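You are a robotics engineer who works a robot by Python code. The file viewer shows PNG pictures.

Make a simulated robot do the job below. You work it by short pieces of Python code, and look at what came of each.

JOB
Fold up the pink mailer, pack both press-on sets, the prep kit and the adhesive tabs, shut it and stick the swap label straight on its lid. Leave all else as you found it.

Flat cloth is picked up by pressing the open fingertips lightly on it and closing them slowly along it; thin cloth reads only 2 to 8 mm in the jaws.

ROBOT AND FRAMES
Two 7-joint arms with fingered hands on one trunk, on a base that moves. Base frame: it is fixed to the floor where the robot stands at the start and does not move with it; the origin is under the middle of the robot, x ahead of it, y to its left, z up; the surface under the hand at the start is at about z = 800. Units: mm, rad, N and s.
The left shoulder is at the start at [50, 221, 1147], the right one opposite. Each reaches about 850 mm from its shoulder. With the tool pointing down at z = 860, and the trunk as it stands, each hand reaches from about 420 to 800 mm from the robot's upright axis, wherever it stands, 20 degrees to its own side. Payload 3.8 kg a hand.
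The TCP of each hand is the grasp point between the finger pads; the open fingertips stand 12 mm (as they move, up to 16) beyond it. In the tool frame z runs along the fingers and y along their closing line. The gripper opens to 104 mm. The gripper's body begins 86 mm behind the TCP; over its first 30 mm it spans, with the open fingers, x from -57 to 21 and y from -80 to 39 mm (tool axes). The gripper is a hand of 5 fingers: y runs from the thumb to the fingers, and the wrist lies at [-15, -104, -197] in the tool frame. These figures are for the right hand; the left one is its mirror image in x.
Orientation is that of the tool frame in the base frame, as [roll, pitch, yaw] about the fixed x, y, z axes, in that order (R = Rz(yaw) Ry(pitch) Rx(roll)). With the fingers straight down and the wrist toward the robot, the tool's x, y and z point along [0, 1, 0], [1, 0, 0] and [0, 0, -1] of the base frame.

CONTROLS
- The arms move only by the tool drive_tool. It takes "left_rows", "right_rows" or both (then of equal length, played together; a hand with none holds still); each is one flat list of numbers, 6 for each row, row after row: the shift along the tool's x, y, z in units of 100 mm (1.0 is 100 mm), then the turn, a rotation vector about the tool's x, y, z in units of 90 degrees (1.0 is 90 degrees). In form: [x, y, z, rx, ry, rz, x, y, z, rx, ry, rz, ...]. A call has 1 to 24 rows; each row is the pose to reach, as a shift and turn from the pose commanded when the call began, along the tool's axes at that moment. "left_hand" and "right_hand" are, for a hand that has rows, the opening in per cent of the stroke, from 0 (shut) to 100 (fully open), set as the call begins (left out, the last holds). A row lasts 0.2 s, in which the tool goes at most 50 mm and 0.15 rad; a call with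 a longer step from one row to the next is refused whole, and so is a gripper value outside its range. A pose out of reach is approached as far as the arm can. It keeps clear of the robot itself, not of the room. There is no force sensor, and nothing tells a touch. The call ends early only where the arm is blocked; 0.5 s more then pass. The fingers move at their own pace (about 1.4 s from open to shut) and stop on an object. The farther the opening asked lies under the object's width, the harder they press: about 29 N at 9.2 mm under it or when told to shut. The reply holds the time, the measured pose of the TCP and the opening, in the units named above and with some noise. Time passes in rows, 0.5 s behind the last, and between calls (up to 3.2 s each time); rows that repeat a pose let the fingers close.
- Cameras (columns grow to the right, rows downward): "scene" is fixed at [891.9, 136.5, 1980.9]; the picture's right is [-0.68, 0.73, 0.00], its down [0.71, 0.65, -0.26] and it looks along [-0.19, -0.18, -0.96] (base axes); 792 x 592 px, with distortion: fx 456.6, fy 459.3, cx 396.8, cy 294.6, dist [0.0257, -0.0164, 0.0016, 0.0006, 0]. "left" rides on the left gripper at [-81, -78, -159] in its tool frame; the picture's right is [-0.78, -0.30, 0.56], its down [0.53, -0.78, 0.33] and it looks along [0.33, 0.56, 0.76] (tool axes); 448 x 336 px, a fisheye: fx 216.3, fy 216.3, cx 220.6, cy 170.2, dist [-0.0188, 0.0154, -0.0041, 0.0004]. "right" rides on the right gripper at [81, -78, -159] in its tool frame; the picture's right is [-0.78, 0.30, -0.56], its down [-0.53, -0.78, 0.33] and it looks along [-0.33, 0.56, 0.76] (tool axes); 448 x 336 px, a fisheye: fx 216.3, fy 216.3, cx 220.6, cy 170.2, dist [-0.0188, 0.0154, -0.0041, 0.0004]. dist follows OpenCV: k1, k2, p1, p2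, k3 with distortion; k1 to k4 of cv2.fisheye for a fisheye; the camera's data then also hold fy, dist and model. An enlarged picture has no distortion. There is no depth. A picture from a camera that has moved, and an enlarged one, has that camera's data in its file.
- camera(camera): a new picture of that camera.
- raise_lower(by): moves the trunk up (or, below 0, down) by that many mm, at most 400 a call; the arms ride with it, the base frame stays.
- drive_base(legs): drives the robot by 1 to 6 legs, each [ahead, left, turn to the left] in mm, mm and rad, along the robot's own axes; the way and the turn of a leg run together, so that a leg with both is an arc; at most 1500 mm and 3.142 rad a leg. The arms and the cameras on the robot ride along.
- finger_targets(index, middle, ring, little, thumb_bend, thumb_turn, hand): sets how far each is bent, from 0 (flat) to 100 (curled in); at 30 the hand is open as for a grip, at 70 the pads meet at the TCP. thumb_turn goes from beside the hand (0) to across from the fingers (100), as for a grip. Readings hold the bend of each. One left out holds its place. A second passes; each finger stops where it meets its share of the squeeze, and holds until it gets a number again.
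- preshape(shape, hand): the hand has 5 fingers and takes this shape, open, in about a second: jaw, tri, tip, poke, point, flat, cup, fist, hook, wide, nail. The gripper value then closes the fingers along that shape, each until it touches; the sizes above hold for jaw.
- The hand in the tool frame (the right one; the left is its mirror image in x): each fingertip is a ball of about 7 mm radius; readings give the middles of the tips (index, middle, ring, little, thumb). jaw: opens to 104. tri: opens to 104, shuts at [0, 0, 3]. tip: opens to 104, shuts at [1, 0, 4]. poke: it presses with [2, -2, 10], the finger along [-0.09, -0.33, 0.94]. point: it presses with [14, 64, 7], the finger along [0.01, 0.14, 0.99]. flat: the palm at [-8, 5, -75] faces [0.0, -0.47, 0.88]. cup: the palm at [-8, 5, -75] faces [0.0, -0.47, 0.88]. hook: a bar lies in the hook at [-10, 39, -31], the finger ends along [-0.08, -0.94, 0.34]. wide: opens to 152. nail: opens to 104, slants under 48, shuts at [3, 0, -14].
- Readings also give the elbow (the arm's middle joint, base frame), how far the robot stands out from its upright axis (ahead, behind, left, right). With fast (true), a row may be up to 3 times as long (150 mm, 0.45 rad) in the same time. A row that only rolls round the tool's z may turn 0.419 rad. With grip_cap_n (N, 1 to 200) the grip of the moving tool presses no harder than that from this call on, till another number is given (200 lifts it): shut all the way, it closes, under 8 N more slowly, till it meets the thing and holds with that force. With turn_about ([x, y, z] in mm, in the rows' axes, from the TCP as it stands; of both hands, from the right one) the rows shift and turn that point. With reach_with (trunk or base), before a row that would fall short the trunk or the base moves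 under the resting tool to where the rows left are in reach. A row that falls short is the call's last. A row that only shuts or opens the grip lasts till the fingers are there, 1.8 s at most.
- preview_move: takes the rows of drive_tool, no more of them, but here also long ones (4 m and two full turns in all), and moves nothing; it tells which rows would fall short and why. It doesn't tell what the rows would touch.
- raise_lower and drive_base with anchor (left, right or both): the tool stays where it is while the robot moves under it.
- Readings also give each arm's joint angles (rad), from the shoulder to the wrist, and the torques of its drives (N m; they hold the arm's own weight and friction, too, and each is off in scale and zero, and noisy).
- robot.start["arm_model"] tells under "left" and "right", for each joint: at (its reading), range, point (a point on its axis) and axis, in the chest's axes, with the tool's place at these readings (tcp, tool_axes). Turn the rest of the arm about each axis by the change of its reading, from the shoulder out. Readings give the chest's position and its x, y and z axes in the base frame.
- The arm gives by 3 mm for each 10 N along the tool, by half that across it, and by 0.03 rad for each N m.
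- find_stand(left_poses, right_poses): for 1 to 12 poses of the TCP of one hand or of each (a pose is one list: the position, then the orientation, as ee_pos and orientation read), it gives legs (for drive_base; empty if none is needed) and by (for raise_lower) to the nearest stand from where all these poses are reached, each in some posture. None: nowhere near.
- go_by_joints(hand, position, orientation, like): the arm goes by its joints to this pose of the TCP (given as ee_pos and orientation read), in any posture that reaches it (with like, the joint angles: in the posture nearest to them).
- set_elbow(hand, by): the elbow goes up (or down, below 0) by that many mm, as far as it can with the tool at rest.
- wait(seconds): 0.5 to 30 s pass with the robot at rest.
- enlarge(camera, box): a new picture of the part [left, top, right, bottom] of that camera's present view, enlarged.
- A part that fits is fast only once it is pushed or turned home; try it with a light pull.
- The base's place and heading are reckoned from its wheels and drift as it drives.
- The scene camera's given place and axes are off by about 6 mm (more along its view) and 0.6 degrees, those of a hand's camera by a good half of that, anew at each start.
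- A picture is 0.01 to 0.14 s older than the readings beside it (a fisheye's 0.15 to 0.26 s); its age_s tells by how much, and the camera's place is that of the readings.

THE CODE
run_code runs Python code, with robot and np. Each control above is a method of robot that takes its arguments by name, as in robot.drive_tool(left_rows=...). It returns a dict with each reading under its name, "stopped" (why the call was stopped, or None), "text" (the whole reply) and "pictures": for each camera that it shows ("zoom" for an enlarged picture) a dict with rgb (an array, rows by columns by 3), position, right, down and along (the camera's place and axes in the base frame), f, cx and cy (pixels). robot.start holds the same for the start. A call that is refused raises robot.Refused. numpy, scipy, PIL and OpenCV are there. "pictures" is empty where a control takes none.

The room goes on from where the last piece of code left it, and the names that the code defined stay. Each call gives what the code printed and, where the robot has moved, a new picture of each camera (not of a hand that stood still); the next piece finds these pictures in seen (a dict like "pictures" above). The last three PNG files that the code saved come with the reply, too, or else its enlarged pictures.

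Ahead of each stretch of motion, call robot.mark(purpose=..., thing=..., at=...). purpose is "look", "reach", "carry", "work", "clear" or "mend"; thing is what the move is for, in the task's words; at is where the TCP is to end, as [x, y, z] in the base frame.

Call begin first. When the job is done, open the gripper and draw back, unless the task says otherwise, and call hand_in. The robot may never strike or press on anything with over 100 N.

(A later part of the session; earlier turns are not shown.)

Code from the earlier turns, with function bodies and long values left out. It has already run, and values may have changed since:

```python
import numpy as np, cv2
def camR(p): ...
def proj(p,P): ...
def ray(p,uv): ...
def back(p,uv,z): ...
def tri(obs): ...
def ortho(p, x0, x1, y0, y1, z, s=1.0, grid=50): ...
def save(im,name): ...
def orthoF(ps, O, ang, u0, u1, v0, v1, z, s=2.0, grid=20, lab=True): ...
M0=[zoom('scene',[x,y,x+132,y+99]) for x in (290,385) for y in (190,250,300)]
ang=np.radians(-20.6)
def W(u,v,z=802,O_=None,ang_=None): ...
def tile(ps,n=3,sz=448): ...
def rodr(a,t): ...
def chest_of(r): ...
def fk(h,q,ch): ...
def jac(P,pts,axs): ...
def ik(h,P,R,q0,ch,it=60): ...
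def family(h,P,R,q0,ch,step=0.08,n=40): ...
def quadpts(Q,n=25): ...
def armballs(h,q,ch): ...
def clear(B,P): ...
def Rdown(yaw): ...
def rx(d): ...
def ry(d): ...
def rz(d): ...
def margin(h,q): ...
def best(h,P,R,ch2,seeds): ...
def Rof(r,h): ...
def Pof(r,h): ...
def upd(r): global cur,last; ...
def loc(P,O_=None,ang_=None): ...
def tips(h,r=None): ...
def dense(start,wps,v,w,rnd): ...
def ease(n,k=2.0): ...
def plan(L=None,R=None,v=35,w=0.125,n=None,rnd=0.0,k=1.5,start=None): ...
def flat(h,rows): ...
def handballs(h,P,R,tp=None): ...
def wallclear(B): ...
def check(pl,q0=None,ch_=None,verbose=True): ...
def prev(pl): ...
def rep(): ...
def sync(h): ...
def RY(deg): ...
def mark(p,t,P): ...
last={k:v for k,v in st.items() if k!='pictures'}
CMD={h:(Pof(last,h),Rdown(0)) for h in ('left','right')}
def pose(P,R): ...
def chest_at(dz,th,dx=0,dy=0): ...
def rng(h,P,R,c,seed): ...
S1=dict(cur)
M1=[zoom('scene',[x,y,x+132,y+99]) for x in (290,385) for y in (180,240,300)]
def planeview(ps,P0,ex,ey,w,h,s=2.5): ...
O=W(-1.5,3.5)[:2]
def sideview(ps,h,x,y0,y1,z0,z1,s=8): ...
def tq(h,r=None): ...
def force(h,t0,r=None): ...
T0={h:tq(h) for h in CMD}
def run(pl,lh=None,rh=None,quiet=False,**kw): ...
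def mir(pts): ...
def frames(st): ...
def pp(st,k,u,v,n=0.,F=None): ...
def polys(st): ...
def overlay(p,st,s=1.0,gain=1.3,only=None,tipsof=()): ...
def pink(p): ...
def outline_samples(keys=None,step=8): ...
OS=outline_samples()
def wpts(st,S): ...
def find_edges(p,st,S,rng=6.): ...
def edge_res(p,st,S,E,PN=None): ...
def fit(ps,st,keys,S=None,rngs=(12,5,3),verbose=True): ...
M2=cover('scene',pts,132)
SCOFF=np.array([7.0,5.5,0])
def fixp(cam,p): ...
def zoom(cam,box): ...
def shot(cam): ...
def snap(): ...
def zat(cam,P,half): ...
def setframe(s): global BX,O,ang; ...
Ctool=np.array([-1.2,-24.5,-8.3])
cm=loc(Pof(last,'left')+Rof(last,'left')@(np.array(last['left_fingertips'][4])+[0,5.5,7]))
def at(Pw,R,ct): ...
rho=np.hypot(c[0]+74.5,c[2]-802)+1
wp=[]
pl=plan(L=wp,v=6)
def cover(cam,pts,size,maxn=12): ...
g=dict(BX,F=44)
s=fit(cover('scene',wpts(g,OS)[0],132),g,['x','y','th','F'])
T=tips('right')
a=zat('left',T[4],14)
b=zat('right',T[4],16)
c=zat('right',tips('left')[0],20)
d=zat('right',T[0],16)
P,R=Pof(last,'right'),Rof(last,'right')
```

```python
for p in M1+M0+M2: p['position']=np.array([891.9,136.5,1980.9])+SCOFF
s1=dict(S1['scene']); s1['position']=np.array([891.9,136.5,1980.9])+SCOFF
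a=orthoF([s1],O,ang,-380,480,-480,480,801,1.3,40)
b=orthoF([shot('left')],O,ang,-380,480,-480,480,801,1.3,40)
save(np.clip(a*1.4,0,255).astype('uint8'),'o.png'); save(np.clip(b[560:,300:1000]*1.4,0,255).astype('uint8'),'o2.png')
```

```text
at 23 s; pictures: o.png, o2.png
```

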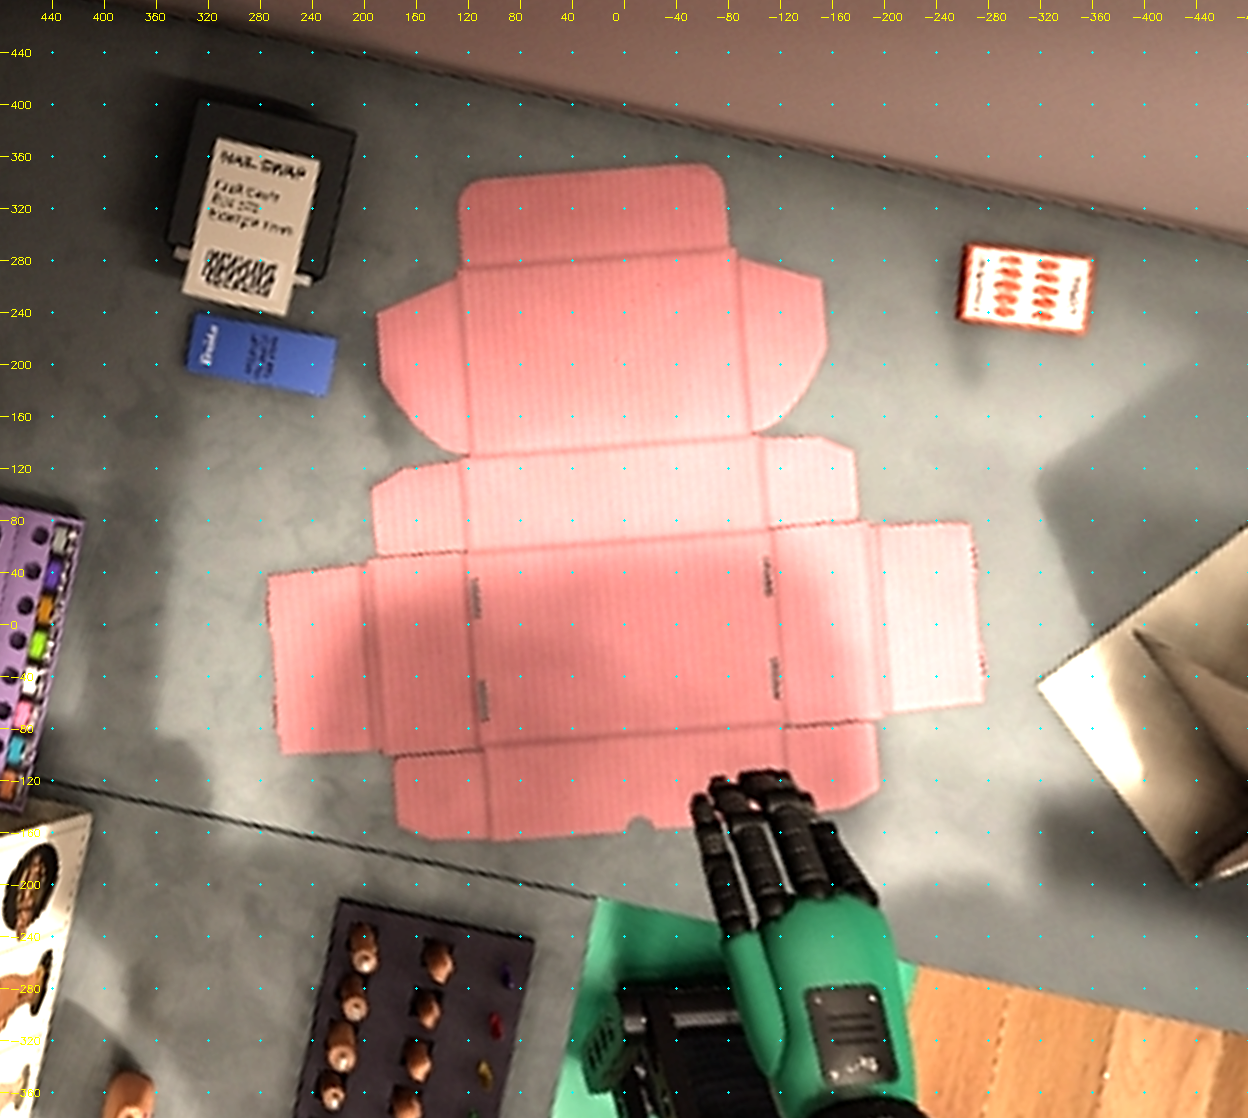

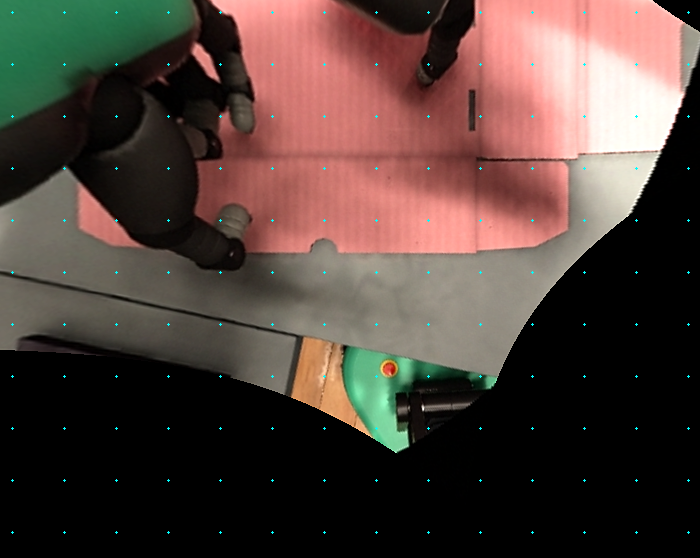

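```python
CORN=W(-210,20,801); eA=np.radians(-36.9); eD=np.array([np.cos(eA),np.sin(eA),0]); eR=np.array([eD[1],-eD[0],0])
def desk(P): d=np.array(P)-CORN; return np.stack([d@eR,d@eD],-1)  # along (to the right), depth
print('tray',desk(W(-211,218)),desk(W(-243,69)),'foot',desk(W(-48,-318)),desk(W(-200,-437)),'edge',desk(W(-313,-480)))
def moved(s0,s1,pose_):
    Rz=rz(s1['th']-s0['th']); return (Rz@(pose_[0]-[s0['x'],s0['y'],0])+[s1['x'],s1['y'],0],Rz@pose_[1])
tht=-32.; a=np.array([np.cos(np.radians(tht)),np.sin(np.radians(tht)),0]); b=np.array([-a[1],a[0],0])
c=CORN+a*(147.5-26)-b*45; G=dict(BX,x=c[0],y=c[1],th=tht); print(G)
for nm,k,u,v in [('earL','eFL',-142.5,160),('earL2','eFL',-129.5,185),('F116','F',-147.5,116),('F20','F',-147.5,20),('flapfar','iR',69,-270),('tab','iR',52,-273)]: print(nm,desk(pp(G,k,u,v)))
PR,RR=CMD['right']; r0=(PR+[0,0,8],RR)
mid=dict(BX,x=BX['x']+0.6*(G['x']-BX['x'])+4,y=BX['y']+0.6*(G['y']-BX['y'])+8,th=-28)
Og=np.array([G['x'],G['y']]); ag=np.radians(tht)
TH=np.array([-1.5,-29.7,-15.4])
RL=Rdown(ag+np.radians(-8))@rx(-25)
pre=at(W(-172,18,791,Og,ag),RL,TH); print(desk(W(-172,18,791,Og,ag)))
pl=plan(L=[at(W(-185,18,850,Og,ag),RL,TH),at(W(-178,18,815,Og,ag),RL,TH),pre],R=[r0+(10,),moved(BX,mid,r0),moved(BX,G,r0)],v=14,rnd=0.7); check(pl)
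```

```text
tray [-193.54  -41.81] [-41.14 -42.39] foot [297.33 228.22] [445.12 104.02] edge [510.49   2.32]
{'x': np.float64(466.9192067496291), 'y': np.float64(-31.871364225093693), 'z': 803.0, 'th': -32.0}
earL [-112.79  -30.75]
earL2 [-138.81  -19.93]
F116 [-68.52 -31.97]
F20 [ 27.13 -23.77]
flapfar [297.58 216.71]
tab [302.02 200.03]
[ 31.21 -48.01]
n 17 errL 0.0 margL 0.24 errR 0.0 margR 0.12 | hands 17 sign 51 wall 289 
  qL [-0.66  0.61 -0.24  2.04 -0.51 -0.19  0.88] [  29.  398. 1067.] 
  qR [ 0.96  0.29 -1.59  1.49 -2.75  0.93 -2.11] [ 130. -348. 1099.]
at 23 s; pictures: none, as the robot has not moved
```

```python
tht=-29.5; a=np.array([np.cos(np.radians(tht)),np.sin(np.radians(tht)),0]); b=np.array([-a[1],a[0],0])
c=CORN+a*(147.5-24)-b*42; G=dict(BX,x=c[0],y=c[1],th=tht); print(G)
for nm,k,u,v in [('earL','eFL',-142.5,160),('F20','F',-147.5,20),('flapfar','iR',69,-270),('tab','iR',52,-273)]: print(nm,desk(pp(G,k,u,v)))
Og=np.array([G['x'],G['y']]); ag=np.radians(tht)
RL=Rdown(ag+np.radians(-8))@rx(-25)
pre=at(W(-168,18,791,Og,ag),RL,TH); print(desk(W(-168,18,791,Og,ag)))
pl=plan(L=[at(W(-180,18,850,Og,ag),RL,TH),at(W(-174,18,815,Og,ag),RL,TH),pre],R=[r0+(10,),moved(BX,G,r0)],v=14,rnd=0.7); check(pl)
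mark('mend','pink mailer front wall',pl['right'][-1][0])
run(pl)
s=fit(cover('scene',wpts(G,OS)[0],132),G,['x','y','th'])
print(force('right',T0['right']))
a_=zat('left',tips('left')[4],45); save(overlay(a_,dict(s,z=805),1.5,1.6,tipsof=('left',)),'o.png')
```

```text
{'x': np.float64(474.53486888134955), 'y': np.float64(-26.693258195974103), 'z': 803.0, 'th': -29.5}
earL [-114.57  -34.04]
F20 [ 24.91 -20.97]
flapfar [284.61 231.08]
tab [289.77 214.61]
[ 29.53 -41.04]
n 17 errL 0.0 margL 0.25 errR 0.0 margR 0.16 | hands 17 sign 51 wall 289 
  qL [-0.63  0.59 -0.25  2.04 -0.56 -0.23  0.93] [  29.  392. 1062.] 
  qR [ 0.97  0.27 -1.59  1.44 -2.7   0.88 -2.17] [ 137. -342. 1101.]
L loc [-224.6   -5.8  790.5] dev [-1.3  0.4  0.9] drot [ 0.3  0.1 -0. ] open 45.5 q [-0.64  0.6  -0.26  2.06 -0.58 -0.25  0.94] elb [  33.  392. 1062.]
R loc [-85.1 -86.5 815. ] dev [1.6 2.7 7. ] drot [ 0.3 -0.3  0.3] open 53.3 q [ 0.96  0.28 -1.57  1.47 -2.71  0.9  -2.19] elb [ 137. -344. 1100.]
  sign clr 71 chest [-18.1, 7.2, 1274.1] t 27.6 stopped None
{'x': 479.54, 'y': -14.51, 'th': -31.88} n 19 rms 1.07
[ 5.33 -0.09  8.26]
at 28 s; pictures: scene, right, left, o.png
```

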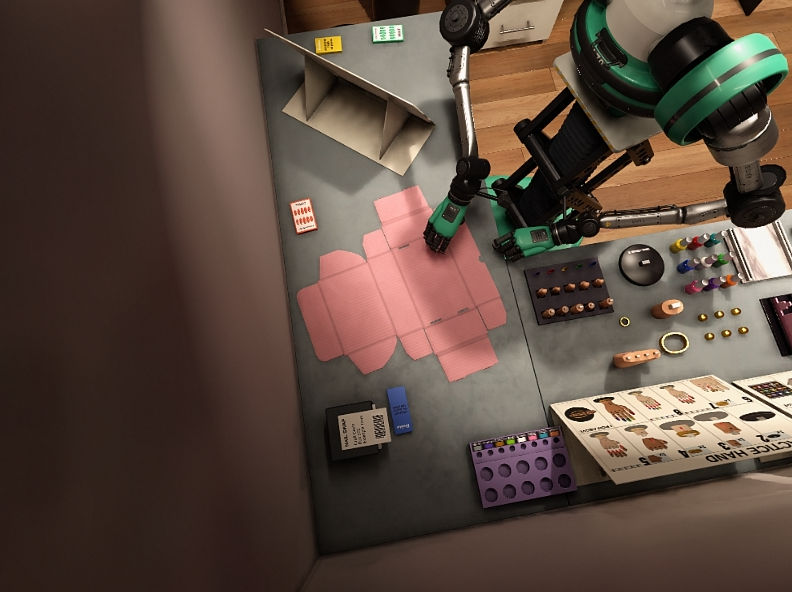

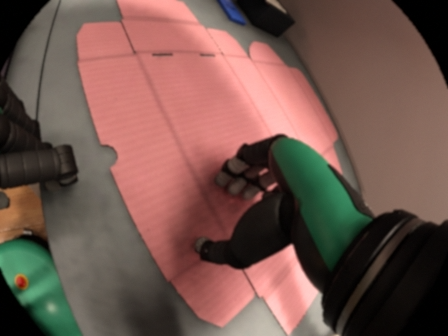

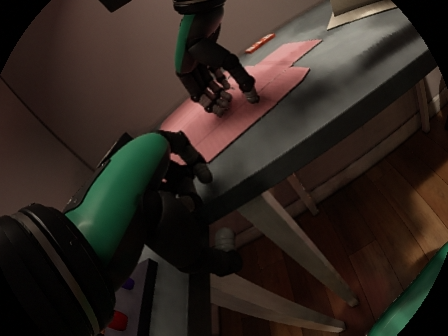

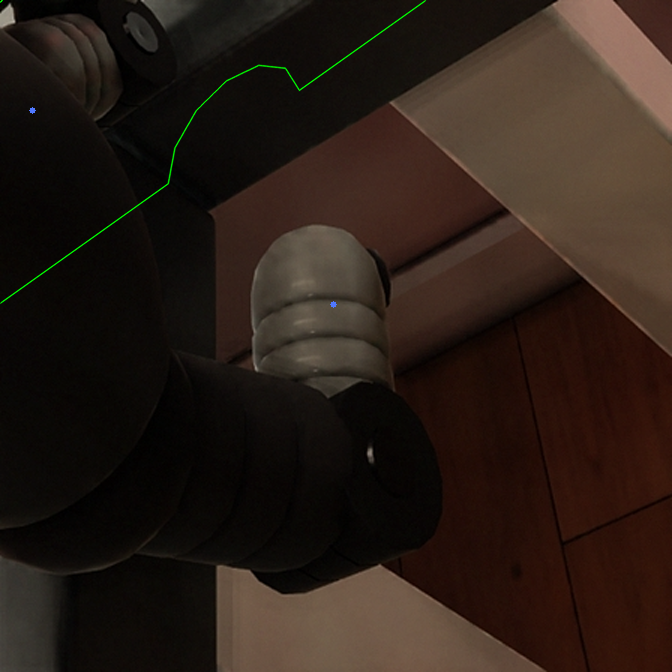

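```python
s=fit(cover('scene',wpts(BX,OS)[0],132),BX,['x','y','th'],rngs=(20,10,5,3)); setframe(s)
P,R=CMD['right']
mark('mend','pink mailer',W(15,-50,825))
pl=plan(R=[(P+[0,0,22],R,15),(W(15,-50,828),RY(38))],v=30,rnd=0.6); check(pl); run(pl,rh=100)
print(last['right_fingertips'])
r=upd(robot.preshape(shape='wide',hand='right')); print(last['right_fingertips'],last['right_bend'],last['right_opening'])
print(loc(tips('right')))
b=zat('left',Pof(last,'right')+[0,0,25],48); save(cv2.resize(np.clip(b['rgb']*1.6,0,255).astype('uint8'),None,fx=2,fy=2),'o.png')
```

```text
{'x': 563.13, 'y': -35.91, 'th': -25.46} n 328 rms 0.43
n 7 errL 0.0 margL 0.47 errR 0.0 margR 0.15 | hands 73 sign 49 wall 289 
  qL [-0.64  0.59 -0.25  2.05 -0.59 -0.23  0.95] [  30.  392. 1062.] 
  qR [ 1.08  0.02 -1.53  0.94 -2.38  0.72 -2.55] [ 185. -281. 1127.]
L loc [-218.4   -5.   790.3] dev [-1.1  0.4  0.7] drot [ 0.3  0.1 -0. ] open 45.5 q [-0.64  0.6  -0.26  2.06 -0.58 -0.25  0.94] elb [  33.  392. 1062.]
R loc [ 14.8 -49.3 830.2] dev [-0.2  0.7  2.2] drot [ 0.3 -0.3  0.1] open 95.0 q [ 1.09  0.02 -1.54  0.95 -2.38  0.71 -2.54] elb [ 188. -284. 1127.]
  sign clr 48 chest [-17.6, 7.1, 1274.1] t 29.5 stopped None
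[[5.9, 59.1, 2.2], [-10.4, 58.5, 5.0], [-27.8, 58.9, 0.1], [-42.2, 56.6, -18.6], [0.5, -59.9, 0.7]]
[[6.1, 82.2, -14.1], [-11.4, 83.1, -11.9], [-27.5, 79.8, -14.4], [-44.6, 73.5, -32.3], [0.2, -83.0, -13.6]] [15.0, 16.0, 16.0, 4.0, 0.0, 100.0] 150.9
[[  75.97    5.81  844.55]
 [  87.47   -7.41  842.32]
 [  94.77  -22.14  844.77]
 [ 100.27  -39.59  862.59]
 [ -50.54 -100.57  842.95]]
at 30 s; pictures: scene, right, o.png
```

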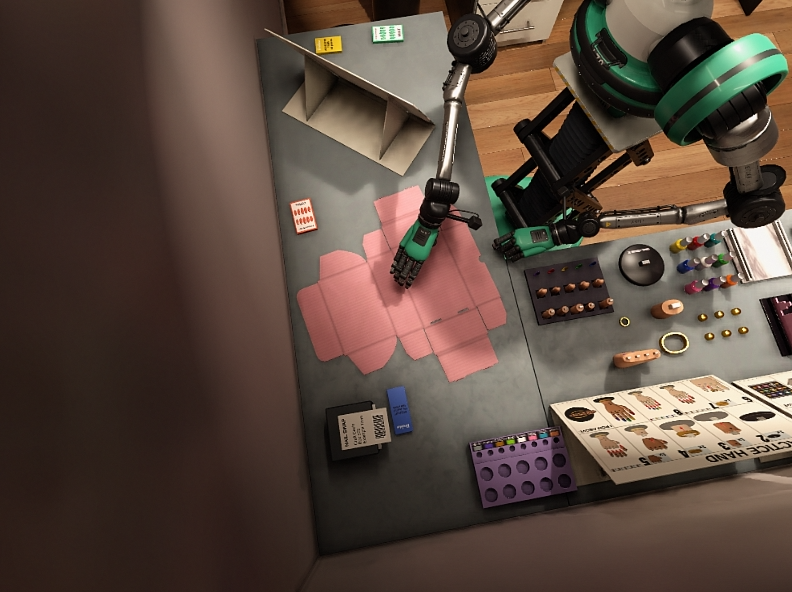

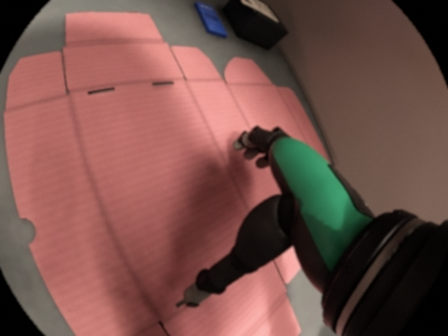

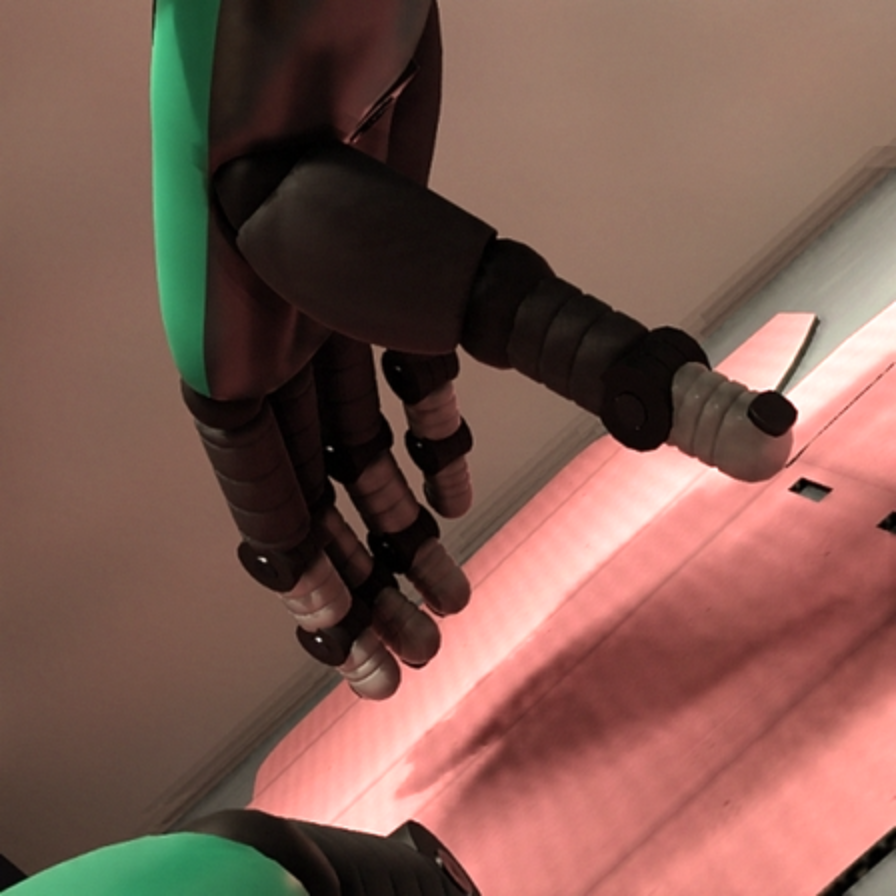

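```python
ps=[zat('left',tips('right')[0]+[0,0,25],30),zat('left',tips('right')[4]+[0,0,25],30),zat('left',Pof(last,'right')+[0,0,90],45),zat('left',Pof(last,'right')+[0,0,40],45)]
im=sideview(ps,'right',12,-120,120,-170,10,5); save(np.clip(im*2.0,0,255).astype('uint8'),'o.png')
print(Rof(last,'right').T@(ps[0]['position']-Pof(last,'right')))
```

```text
[ 231.33 -306.49  -74.96]
at 30 s; pictures: o.png
```

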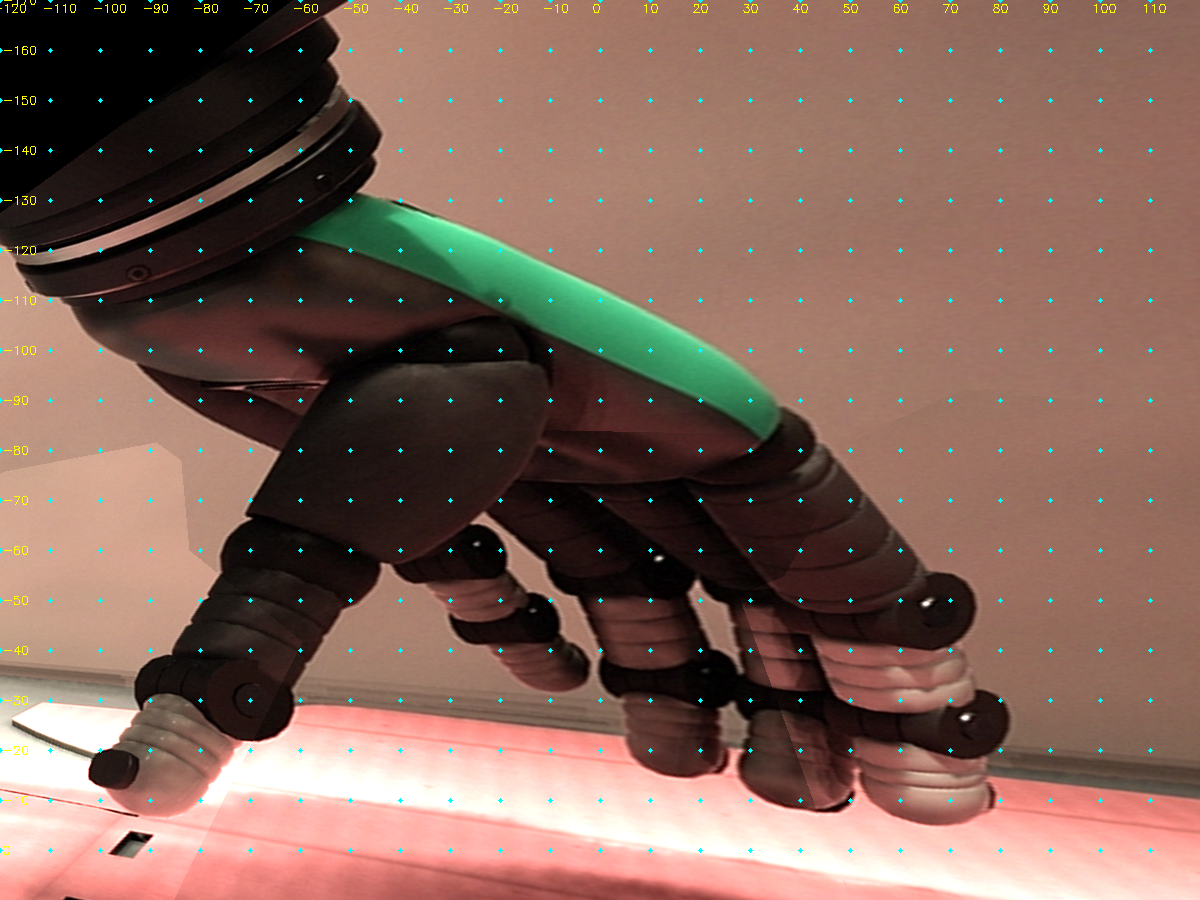

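```python
r=upd(robot.finger_targets(index=11,middle=9,ring=11,hand='right')); print(last['right_fingertips'],last['right_bend'])
tp=np.array(last['right_fingertips']); f=tp[:3].mean(0); tilt=np.degrees(np.arctan2(tp[4,2]-f[2],f[1]-tp[4,1])); print(tilt)
RR=RY(38)@rx(tilt); mid=(f+tp[4])/2
hold=at(W(18,-52,803+7.5-6),RR,mid); print(loc(hold[0]+tp@RR.T))
pl=plan(R=[(hold[0]+[0,0,12],RR,20),hold+(6,)]); run(pl); print(force('right',T0['right']),loc(tips('right')))
mid1=dict(BX,x=BX['x']+0.3*(G['x']-BX['x']),y=BX['y']+0.3*(G['y']-BX['y']),th=BX['th']+0.3*(G['th']-BX['th']))
run(plan(R=[moved(BX,mid1,hold)],v=12)); print(force('right',T0['right']),loc(tips('right')),mid1)
g=dict(BX,x=(BX['x']+mid1['x'])/2)
s=fit(cover('scene',wpts(g,OS)[0],132),g,['x','y','th'],rngs=(25,15,5,3))
```

```text
[[8.8, 85.0, -11.7], [-10.9, 89.8, -6.0], [-30.5, 84.7, -11.8], [-44.9, 76.7, -36.5], [0.6, -84.2, -14.7]] [10.0, 12.0, 11.0, 0.0, 0.0, 100.0]
-1.6330635503670654
[[  75.48   10.59  806.32]
 [  91.52   -1.88  800.76]
 [  99.44  -20.56  806.41]
 [ 101.45  -37.27  830.88]
 [ -52.81 -100.05  804.5 ]]
L loc [-218.7   -5.1  790.3] dev [-1.4  0.4  0.7] drot [ 0.3  0.1 -0. ] open 45.5 q [-0.64  0.6  -0.26  2.06 -0.58 -0.25  0.94] elb [  33.  392. 1062.]
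R loc [ 14.4 -47.7 795.2] dev [0.2 0.7 3. ] drot [ 0.  -0.  -0.1] open 154.2 q [ 1.04 -0.04 -1.57  0.82 -2.41  0.61 -2.53] elb [ 182. -264. 1116.]
  sign clr 56 chest [-19.0, 7.2, 1273.4] t 33.2 stopped None
[-0.75 -1.19  6.55] [[  75.76   11.2   809.33]
 [  94.94    2.18  809.7 ]
 [  99.67  -20.    809.42]
 [ 101.65  -36.71  833.88]
 [ -51.95 -100.4   807.98]]
L loc [-218.5   -5.1  790.2] dev [-1.2  0.4  0.6] drot [ 0.3  0.1 -0. ] open 45.5 q [-0.64  0.6  -0.26  2.05 -0.58 -0.24  0.94] elb [  32.  394. 1064.]
R loc [-10.9 -54.7 796.6] dev [1.1 3.  4.4] drot [ 0.1 -0.3  0.3] open 154.3 q [ 0.99  0.07 -1.54  1.03 -2.57  0.69 -2.39] elb [ 169. -291. 1105.]
  sign clr 55 chest [-18.6, 8.5, 1274.1] t 34.6 stopped None
[ 3.19 -0.77  5.16] [[  51.3     3.28  811.23]
 [  70.23   -6.74  809.15]
 [  74.73  -28.27  811.32]
 [  76.34  -45.1   835.73]
 [ -78.07 -106.38  808.88]] {'x': np.float64(536.5489503982543), 'y': np.float64(-33.146662491430476), 'z': 803.0, 'th': -26.669960359912302}
{'x': 550.33, 'y': -34.75, 'th': -26.4} n 365 rms 0.41
at 35 s; pictures: scene, right, 311_zoom.png, 312_zoom.png, 313_zoom.png
```

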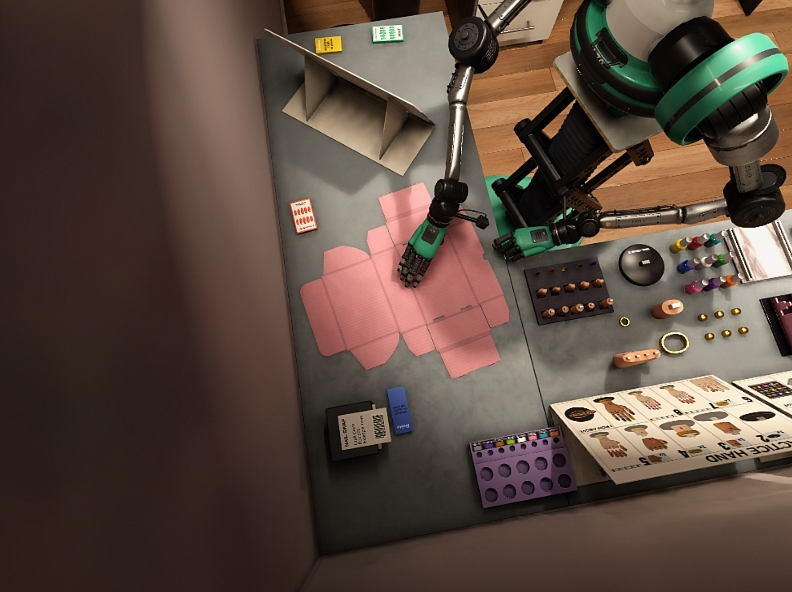

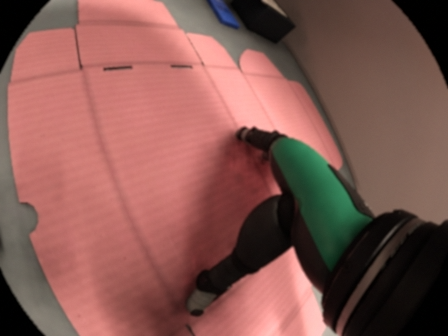

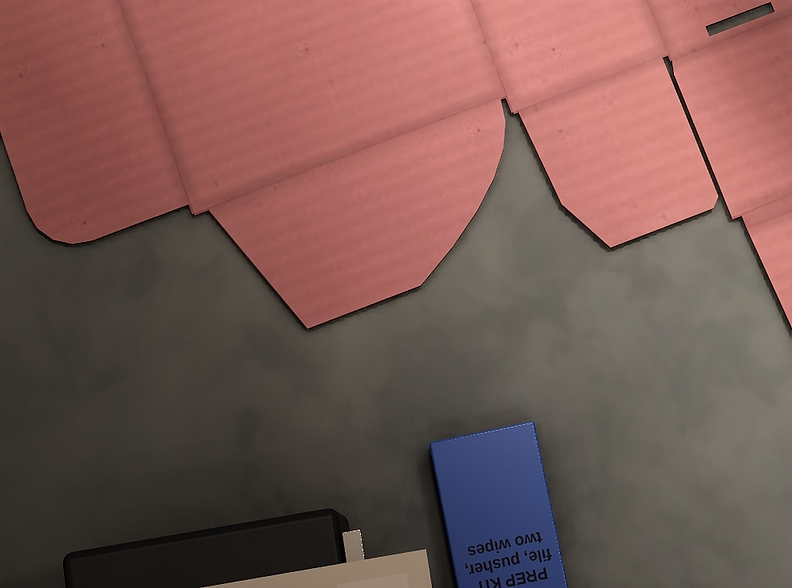

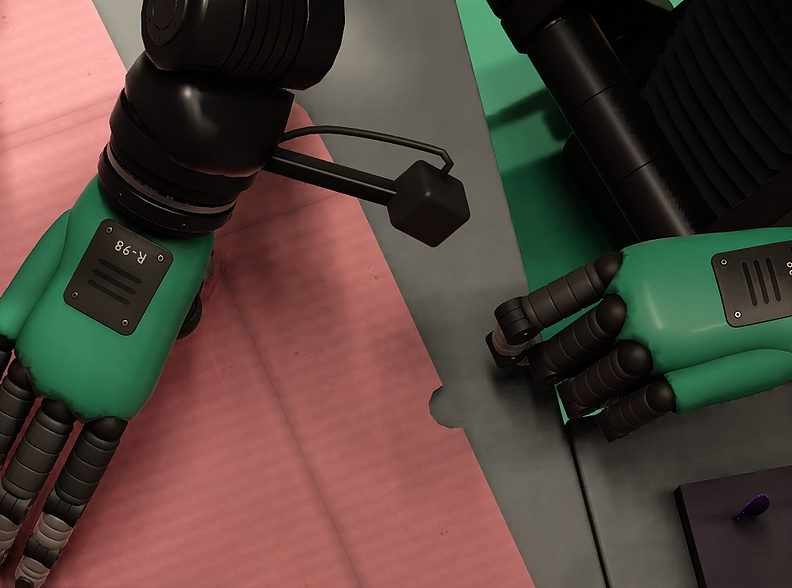

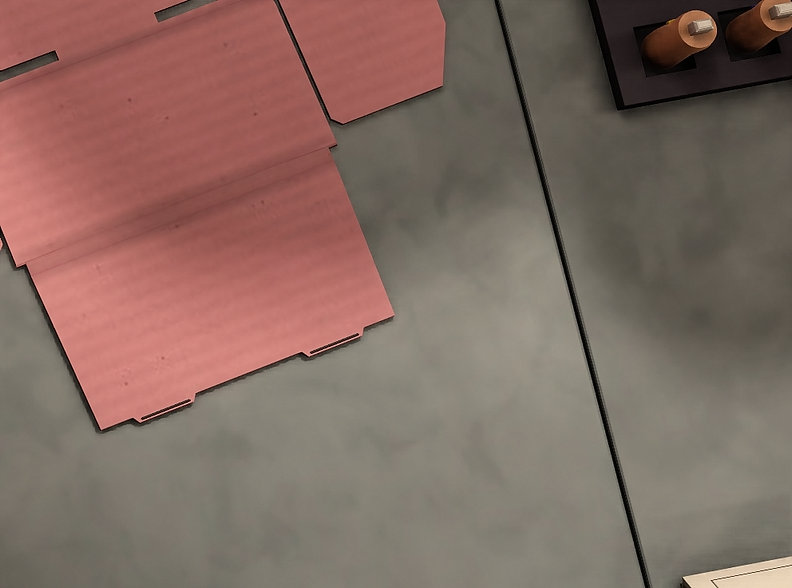

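```python
setframe(s); P,R=CMD['right']; h2=(P+[0,0,-9],R)
def lerp(s0,s1,t): return dict(s0,**{k:s0[k]+t*(s1[k]-s0[k]) for k in ('x','y','th')})
m=lerp(BX,G,0.42)
run(plan(R=[h2+(6,),moved(BX,m,h2)],v=12)); print(force('right',T0['right']),loc(tips('right')),m)
g=lerp(BX,G,0.3)
s=fit(cover('scene',wpts(g,OS)[0],132),g,['x','y','th'],rngs=(25,15,5,3))
b=zat('left',Pof(last,'right')+[0,0,25],58); save(cv2.resize(np.clip(b['rgb']*1.6,0,255).astype('uint8'),None,fx=2,fy=2),'o.png')
```

```text
L loc [-206.6   -3.8  791. ] dev [-1.4  0.6  1.4] drot [ 0.3  0.1 -0. ] open 45.5 q [-0.65  0.6  -0.26  2.05 -0.58 -0.24  0.94] elb [  28.  395. 1062.]
R loc [-28.1 -60.  795. ] dev [ 2.2  4.3 11.8] drot [-0.1 -0.   0.4] open 155.2 q [ 0.96  0.14 -1.55  1.2  -2.68  0.77 -2.27] elb [ 153. -311. 1096.]
  sign clr 61 chest [-19.1, 8.8, 1274.1] t 36.3 stopped None
[ 5.67 -1.3  17.25] [[  34.45   -1.86  810.52]
 [  54.57  -11.3   808.64]
 [  58.45  -33.99  811.26]
 [  59.35  -50.64  833.72]
 [ -94.18 -112.39  808.4 ]] {'x': np.float64(518.4933494969488), 'y': np.float64(-31.366377348534495), 'z': 803.0, 'th': -27.703108222659115}
{'x': 527.98, 'y': -31.07, 'th': -26.82} n 339 rms 0.40
at 36 s; pictures: scene, right, o.png
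```

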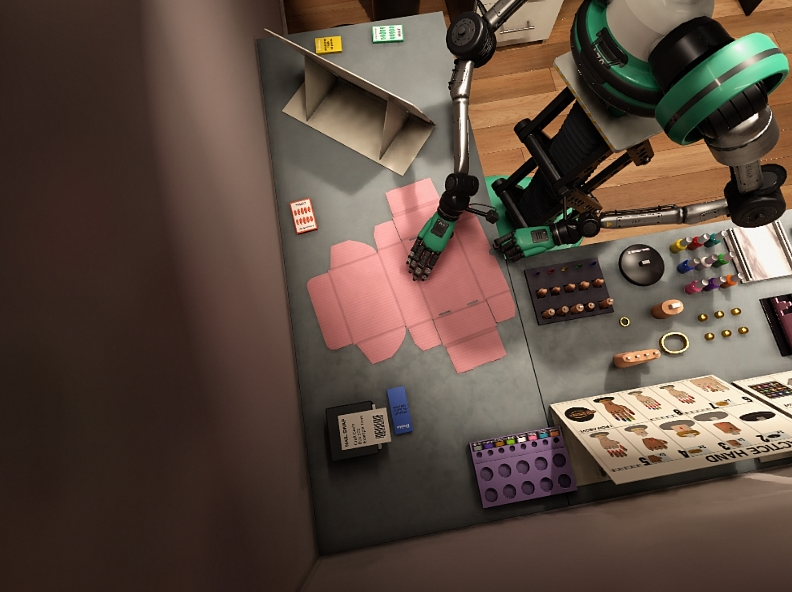

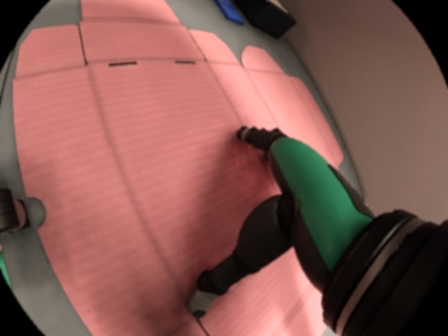

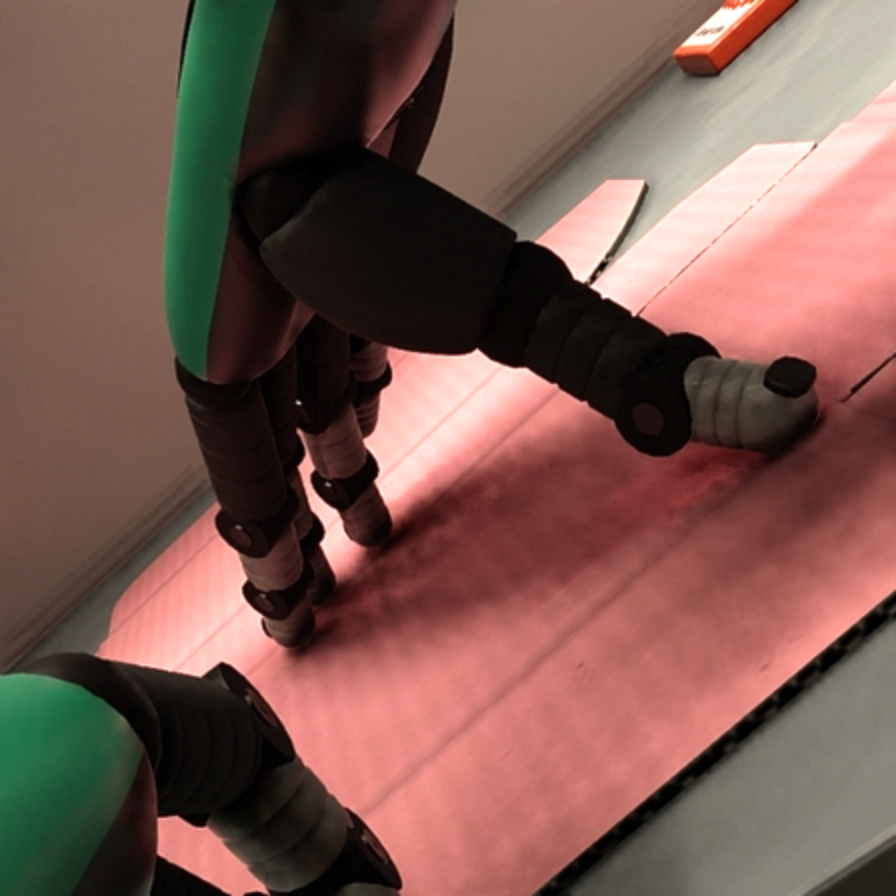

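```python
setframe(s); h2=CMD['right']
m=lerp(BX,G,1.15); m['th']=-31
pl=plan(R=[moved(BX,m,h2)],v=12); check(pl); run(pl); print(force('right',T0['right']),loc(tips('right')),m)
g=lerp(BX,G,0.85)
s=fit(cover('scene',wpts(g,OS)[0],132),g,['x','y','th'],rngs=(25,15,5,3))
for nm,k,u,v in [('earL','eFL',-142.5,160),('F20','F',-147.5,20),('flapfar','iR',69,-270),('tab','iR',52,-273)]: print(nm,desk(pp(s,k,u,v)))
a_=zat('left',tips('left')[4],45); save(overlay(a_,dict(s,z=805),1.5,1.6,tipsof=('left',)),'o.png')
```

```text
n 7 errL 0.1 margL 0.47 errR 0.0 margR 0.00 | hands 40 sign 63 wall 331 
  qL [-0.64  0.59 -0.26  2.04 -0.58 -0.23  0.94] [  30.  393. 1062.] 
  qR [ 0.95  0.27 -1.69  1.49 -2.86  0.91 -1.93] [ 133. -340. 1094.]
L loc [-185.     1.4  791.1] dev [-1.5  0.5  1.5] drot [ 0.3  0.1 -0. ] open 45.5 q [-0.65  0.6  -0.26  2.06 -0.58 -0.24  0.94] elb [  28.  395. 1062.]
R loc [-65.3 -75.2 795.3] dev [ 4.2  5.1 12.1] drot [ 0.1 -0.6  0.4] open 160.4 q [ 0.96  0.27 -1.68  1.5  -2.85  0.92 -1.95] elb [ 134. -341. 1096.]
  sign clr 81 chest [-20.3, 7.4, 1274.4] t 38.2 stopped None
[ 7.89  0.48 18.19] [[   3.72  -18.28  815.94]
 [  18.95  -32.12  807.74]
 [  22.59  -53.24  811.62]
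 [  22.26  -71.82  834.73]
 [-134.79 -123.2   807.85]] {'x': np.float64(466.51786263304183), 'y': np.float64(-26.0368098189443), 'z': 803.0, 'th': -31}
{'x': 473.24, 'y': -26.65, 'th': -30.7} n 289 rms 0.44
earL [-117.19  -32.13]
F20 [ 22.53 -21.98]
flapfar [287.45 224.58]
tab [292.27 208.  ]
at 38 s; pictures: scene, right, o.png
```

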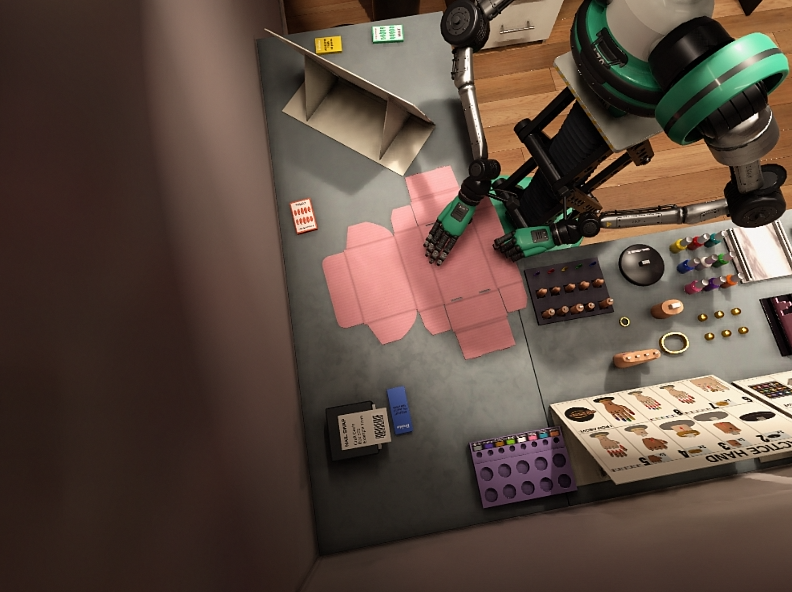

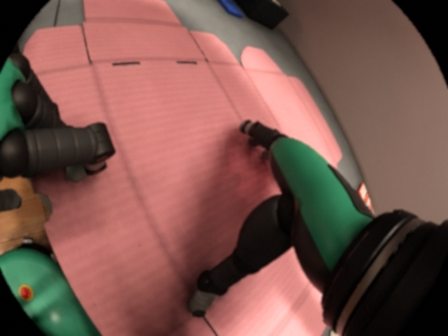

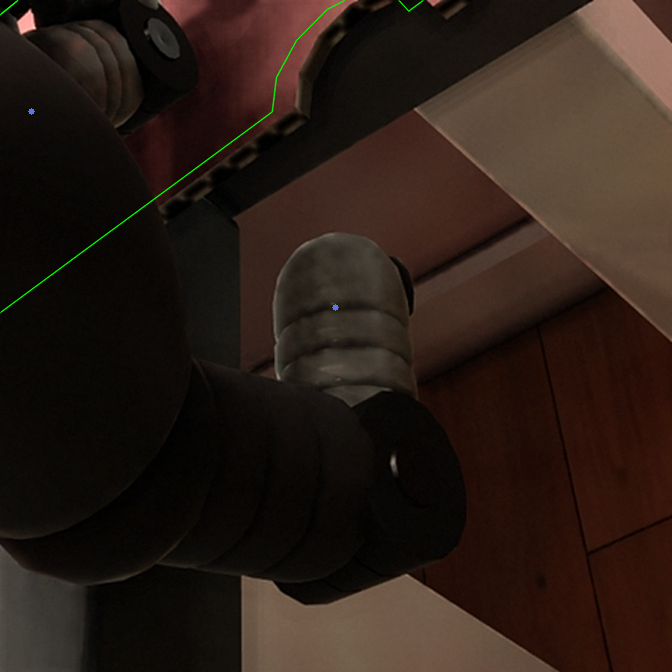

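```python
setframe(s); print(loc(tips('right')),loc(tips('left'))[[0,4]])
P,R=CMD['right']; RR=RY(42)@rx(-1.6)
hold=at(W(22,-48,804),RR,mid)
RL0=CMD['left'][1]
mark('reach','pink mailer front wall',W(-138,18,791))
pl=plan(L=[at(W(-139,17,790),RL0,TH)],R=[(P+[0,0,24],R),(hold[0]+[0,0,18],RR),hold+(10,)],v=20,rnd=0.4); check(pl); run(pl)
print(loc(tips('right')),loc(tips('left'))[[0,4]],force('right',T0['right']))
def wallF(th_,rho,v,off=8.5):
    t=np.radians(th_); return W(-74.5-rho*np.cos(t)-off*np.sin(t),v,802+rho*np.sin(t)-off*np.cos(t))
wp=[at(wallF(t,rho,v),RY(y)@rx(ti),TH) for t,rho,v,y,ti in [(5,65,17,-7,-25),(18,65,19,-9,-24),(32,64,22,-13,-22),(50,62,28,-18,-19),(70,60,36,-24,-16),(90,58,43,-30,-13),(103,57,47,-33,-11),(115,56,50,-35,-10)]]
check(plan(L=wp,v=12))
pl=plan(L=wp[:5],v=12); check(pl)
mark('work','pink mailer front wall',pl['left'][-1][0]); run(pl)
g=dict(BX,F=70); s=fit(cover('scene',wpts(g,OS)[0],132),g,['x','y','th','F'])
b=zat('scene',W(0,0),130); save(overlay(b,s),'o.png')
```

```text
[[  54.28    6.16  815.94]
 [  70.4    -6.62  807.74]
 [  75.47  -27.45  811.62]
 [  76.4   -46.01  834.73]
 [ -76.82 -107.9   807.85]] [[-114.37    9.74  816.41]
 [-169.15   14.67  792.84]]
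n 7 errL 0.1 margL 0.47 errR 0.1 margR 0.01 | hands 44 sign 66 wall 354 
  qL [-0.51  0.63 -0.32  1.99 -0.52 -0.27  0.95] [  59.  389. 1052.] 
  qR [ 1.01  0.22 -1.69  1.35 -2.71  0.78 -2.11] [ 150. -331. 1108.]
L loc [-106.    13.5  789.2] dev [-0.4 -1.   0.6] drot [ 0.3  0.1 -0. ] open 45.5 q [-0.52  0.64 -0.33  2.   -0.53 -0.29  0.96] elb [  60.  391. 1055.]
R loc [ 16.9 -41.9 796.9] dev [-1.1  2.8  5.2] drot [ 0.5 -0.4  0.1] open 153.1 q [ 1.02  0.23 -1.69  1.37 -2.71  0.78 -2.1 ] elb [ 152. -333. 1111.]
  sign clr 67 chest [-20.2, 7.1, 1274.7] t 40.1 stopped None
[[ 73.48  21.   811.45]
 [ 93.94  13.07 809.37]
 [100.36  -6.49 812.84]
 [103.09 -24.98 835.87]
 [-44.56 -99.48 809.62]] [[ -84.99   10.21  814.51]
 [-139.77   15.14  790.94]] [-0.4   0.    6.53]
n 12 errL 0.0 margL 0.39 errR 0.1 margR 0.15 | hands 17 sign 66 wall 345 
  qL [ 0.75  1.17 -1.34  1.89  1.04 -0.32  0.02] [ 278.  406. 1172.] 
  qR [ 1.02  0.22 -1.69  1.35 -2.71  0.78 -2.1 ] [ 151. -332. 1110.]
n 8 errL 0.0 margL 0.39 errR 0.1 margR 0.15 | hands 17 sign 66 wall 353 
  qL [ 0.1   1.2  -0.81  2.08  0.22 -0.34  0.73] [ 218.  435. 1149.] 
  qR [ 1.02  0.22 -1.69  1.35 -2.71  0.78 -2.1 ] [ 151. -332. 1110.]
L loc [-73.7  22.8 848.5] dev [-1.3 -1.2 -0.4] drot [ 0.1 -0.1  0.1] open 45.4 q [ 0.07  1.19 -0.78  2.09  0.23 -0.35  0.72] elb [ 217.  436. 1148.]
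R loc [ 18.4 -41.2 798.7] dev [0.4 3.5 7. ] drot [ 0.3  0.1 -0.4] open 153.4 q [ 1.03  0.22 -1.69  1.36 -2.7   0.79 -2.1 ] elb [ 152. -334. 1112.]
  sign clr 66 chest [-19.8, 7.6, 1274.6] t 42.2 stopped None
{'x': 484.34, 'y': -29.97, 'th': -36.49, 'F': 53.91} n 256 rms 0.52
at 42 s; pictures: scene, right, left, o.png
```

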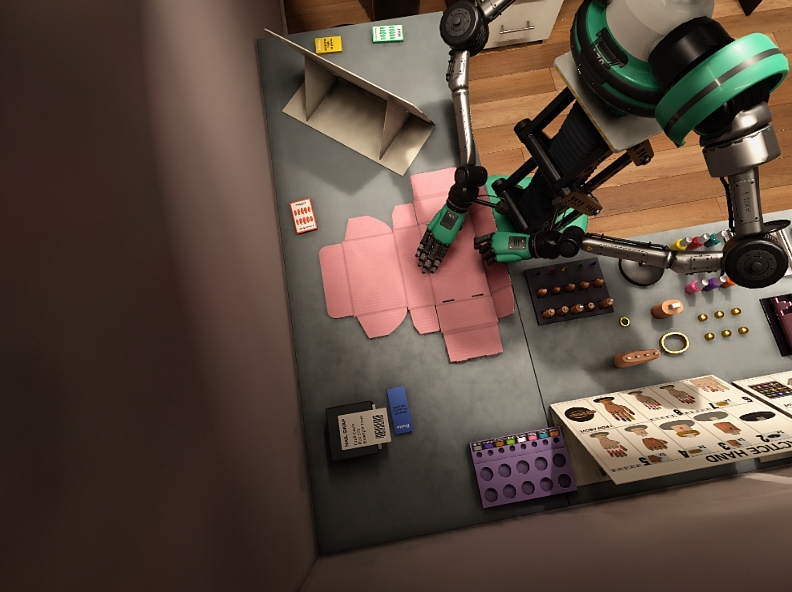

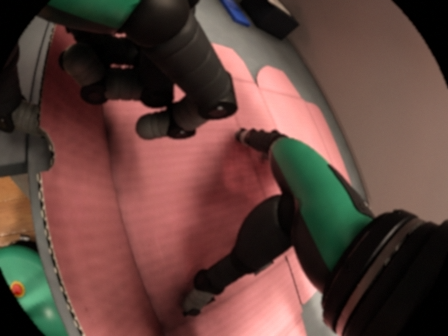

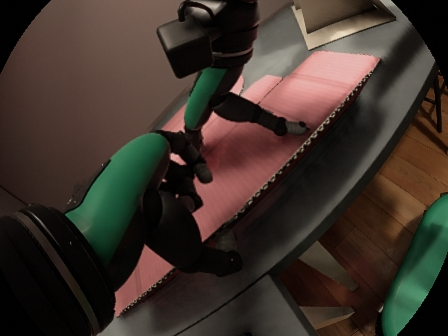

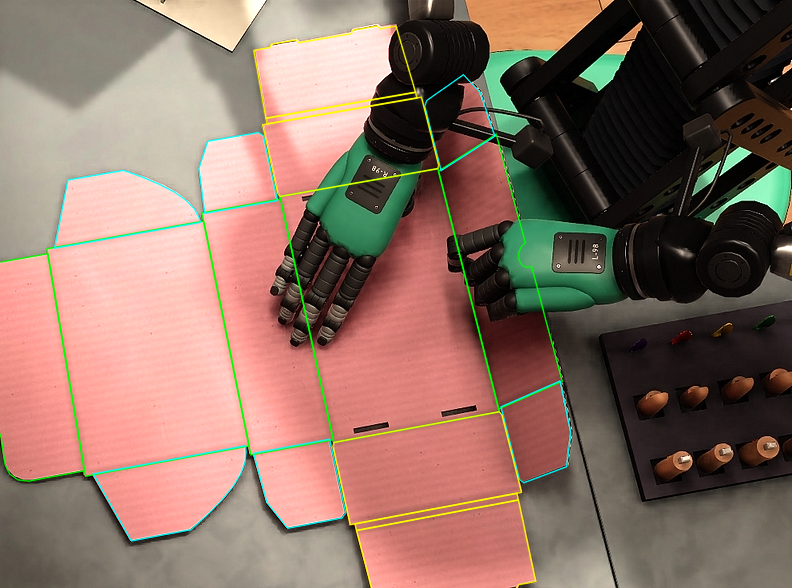

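```python
ps=cover('scene',wpts(s,OS)[0],132); s_=fit(ps,s,['x','y','th','F','pitch','roll','z'])
setframe(s); print(loc(tips('right')),loc(tips('left'))[[0,4]])
P,R=CMD['right']; run(plan(R=[(P+[0,0,-13],R)],n=3),quiet=True); print(force('right',T0['right']),loc(tips('right')))
v0=loc(tips('left'))[4,1]
wp=[at(wallF(t,rho,v),RY(y)@rx(ti),TH) for t,rho,v,y,ti in [(70,62,v0+1,-20,-15),(90,61,v0+4,-26,-13),(103,61,v0+7,-30,-11),(115,61,v0+9,-32,-10)]]
pl=plan(L=wp,v=12); check(pl)
```

```text
{'x': 484.78, 'y': -29.72, 'th': -36.59, 'F': 54.65, 'pitch': 0.74, 'roll': 0.34, 'z': 806.7} n 237 rms 0.41
[[  61.43   24.42  812.68]
 [  84.73   19.63  810.68]
 [  91.44    0.02  813.81]
 [  96.03  -17.95  836.96]
 [ -47.41 -103.77  811.17]] [[ -63.13    2.89  870.28]
 [-117.84   21.23  854.92]]
[-0.24 -1.19 25.19] [[  62.81   27.37  810.89]
 [  86.09   21.04  808.48]
 [  93.69    0.7   809.48]
 [  96.87  -16.23  833.41]
 [ -46.04 -104.26  809.17]]
n 7 errL 0.0 margL 0.44 errR 0.0 margR 0.14 | hands 8 sign 66 wall 346 
  qL [ 0.8   1.12 -1.36  1.84  1.19 -0.35 -0.13] [ 290.  394. 1168.] 
  qR [ 1.    0.2  -1.7   1.3  -2.73  0.75 -2.1 ] [ 150. -326. 1105.]
at 43 s; pictures: scene, right, 356_zoom.png, 357_zoom.png, 358_zoom.png
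```

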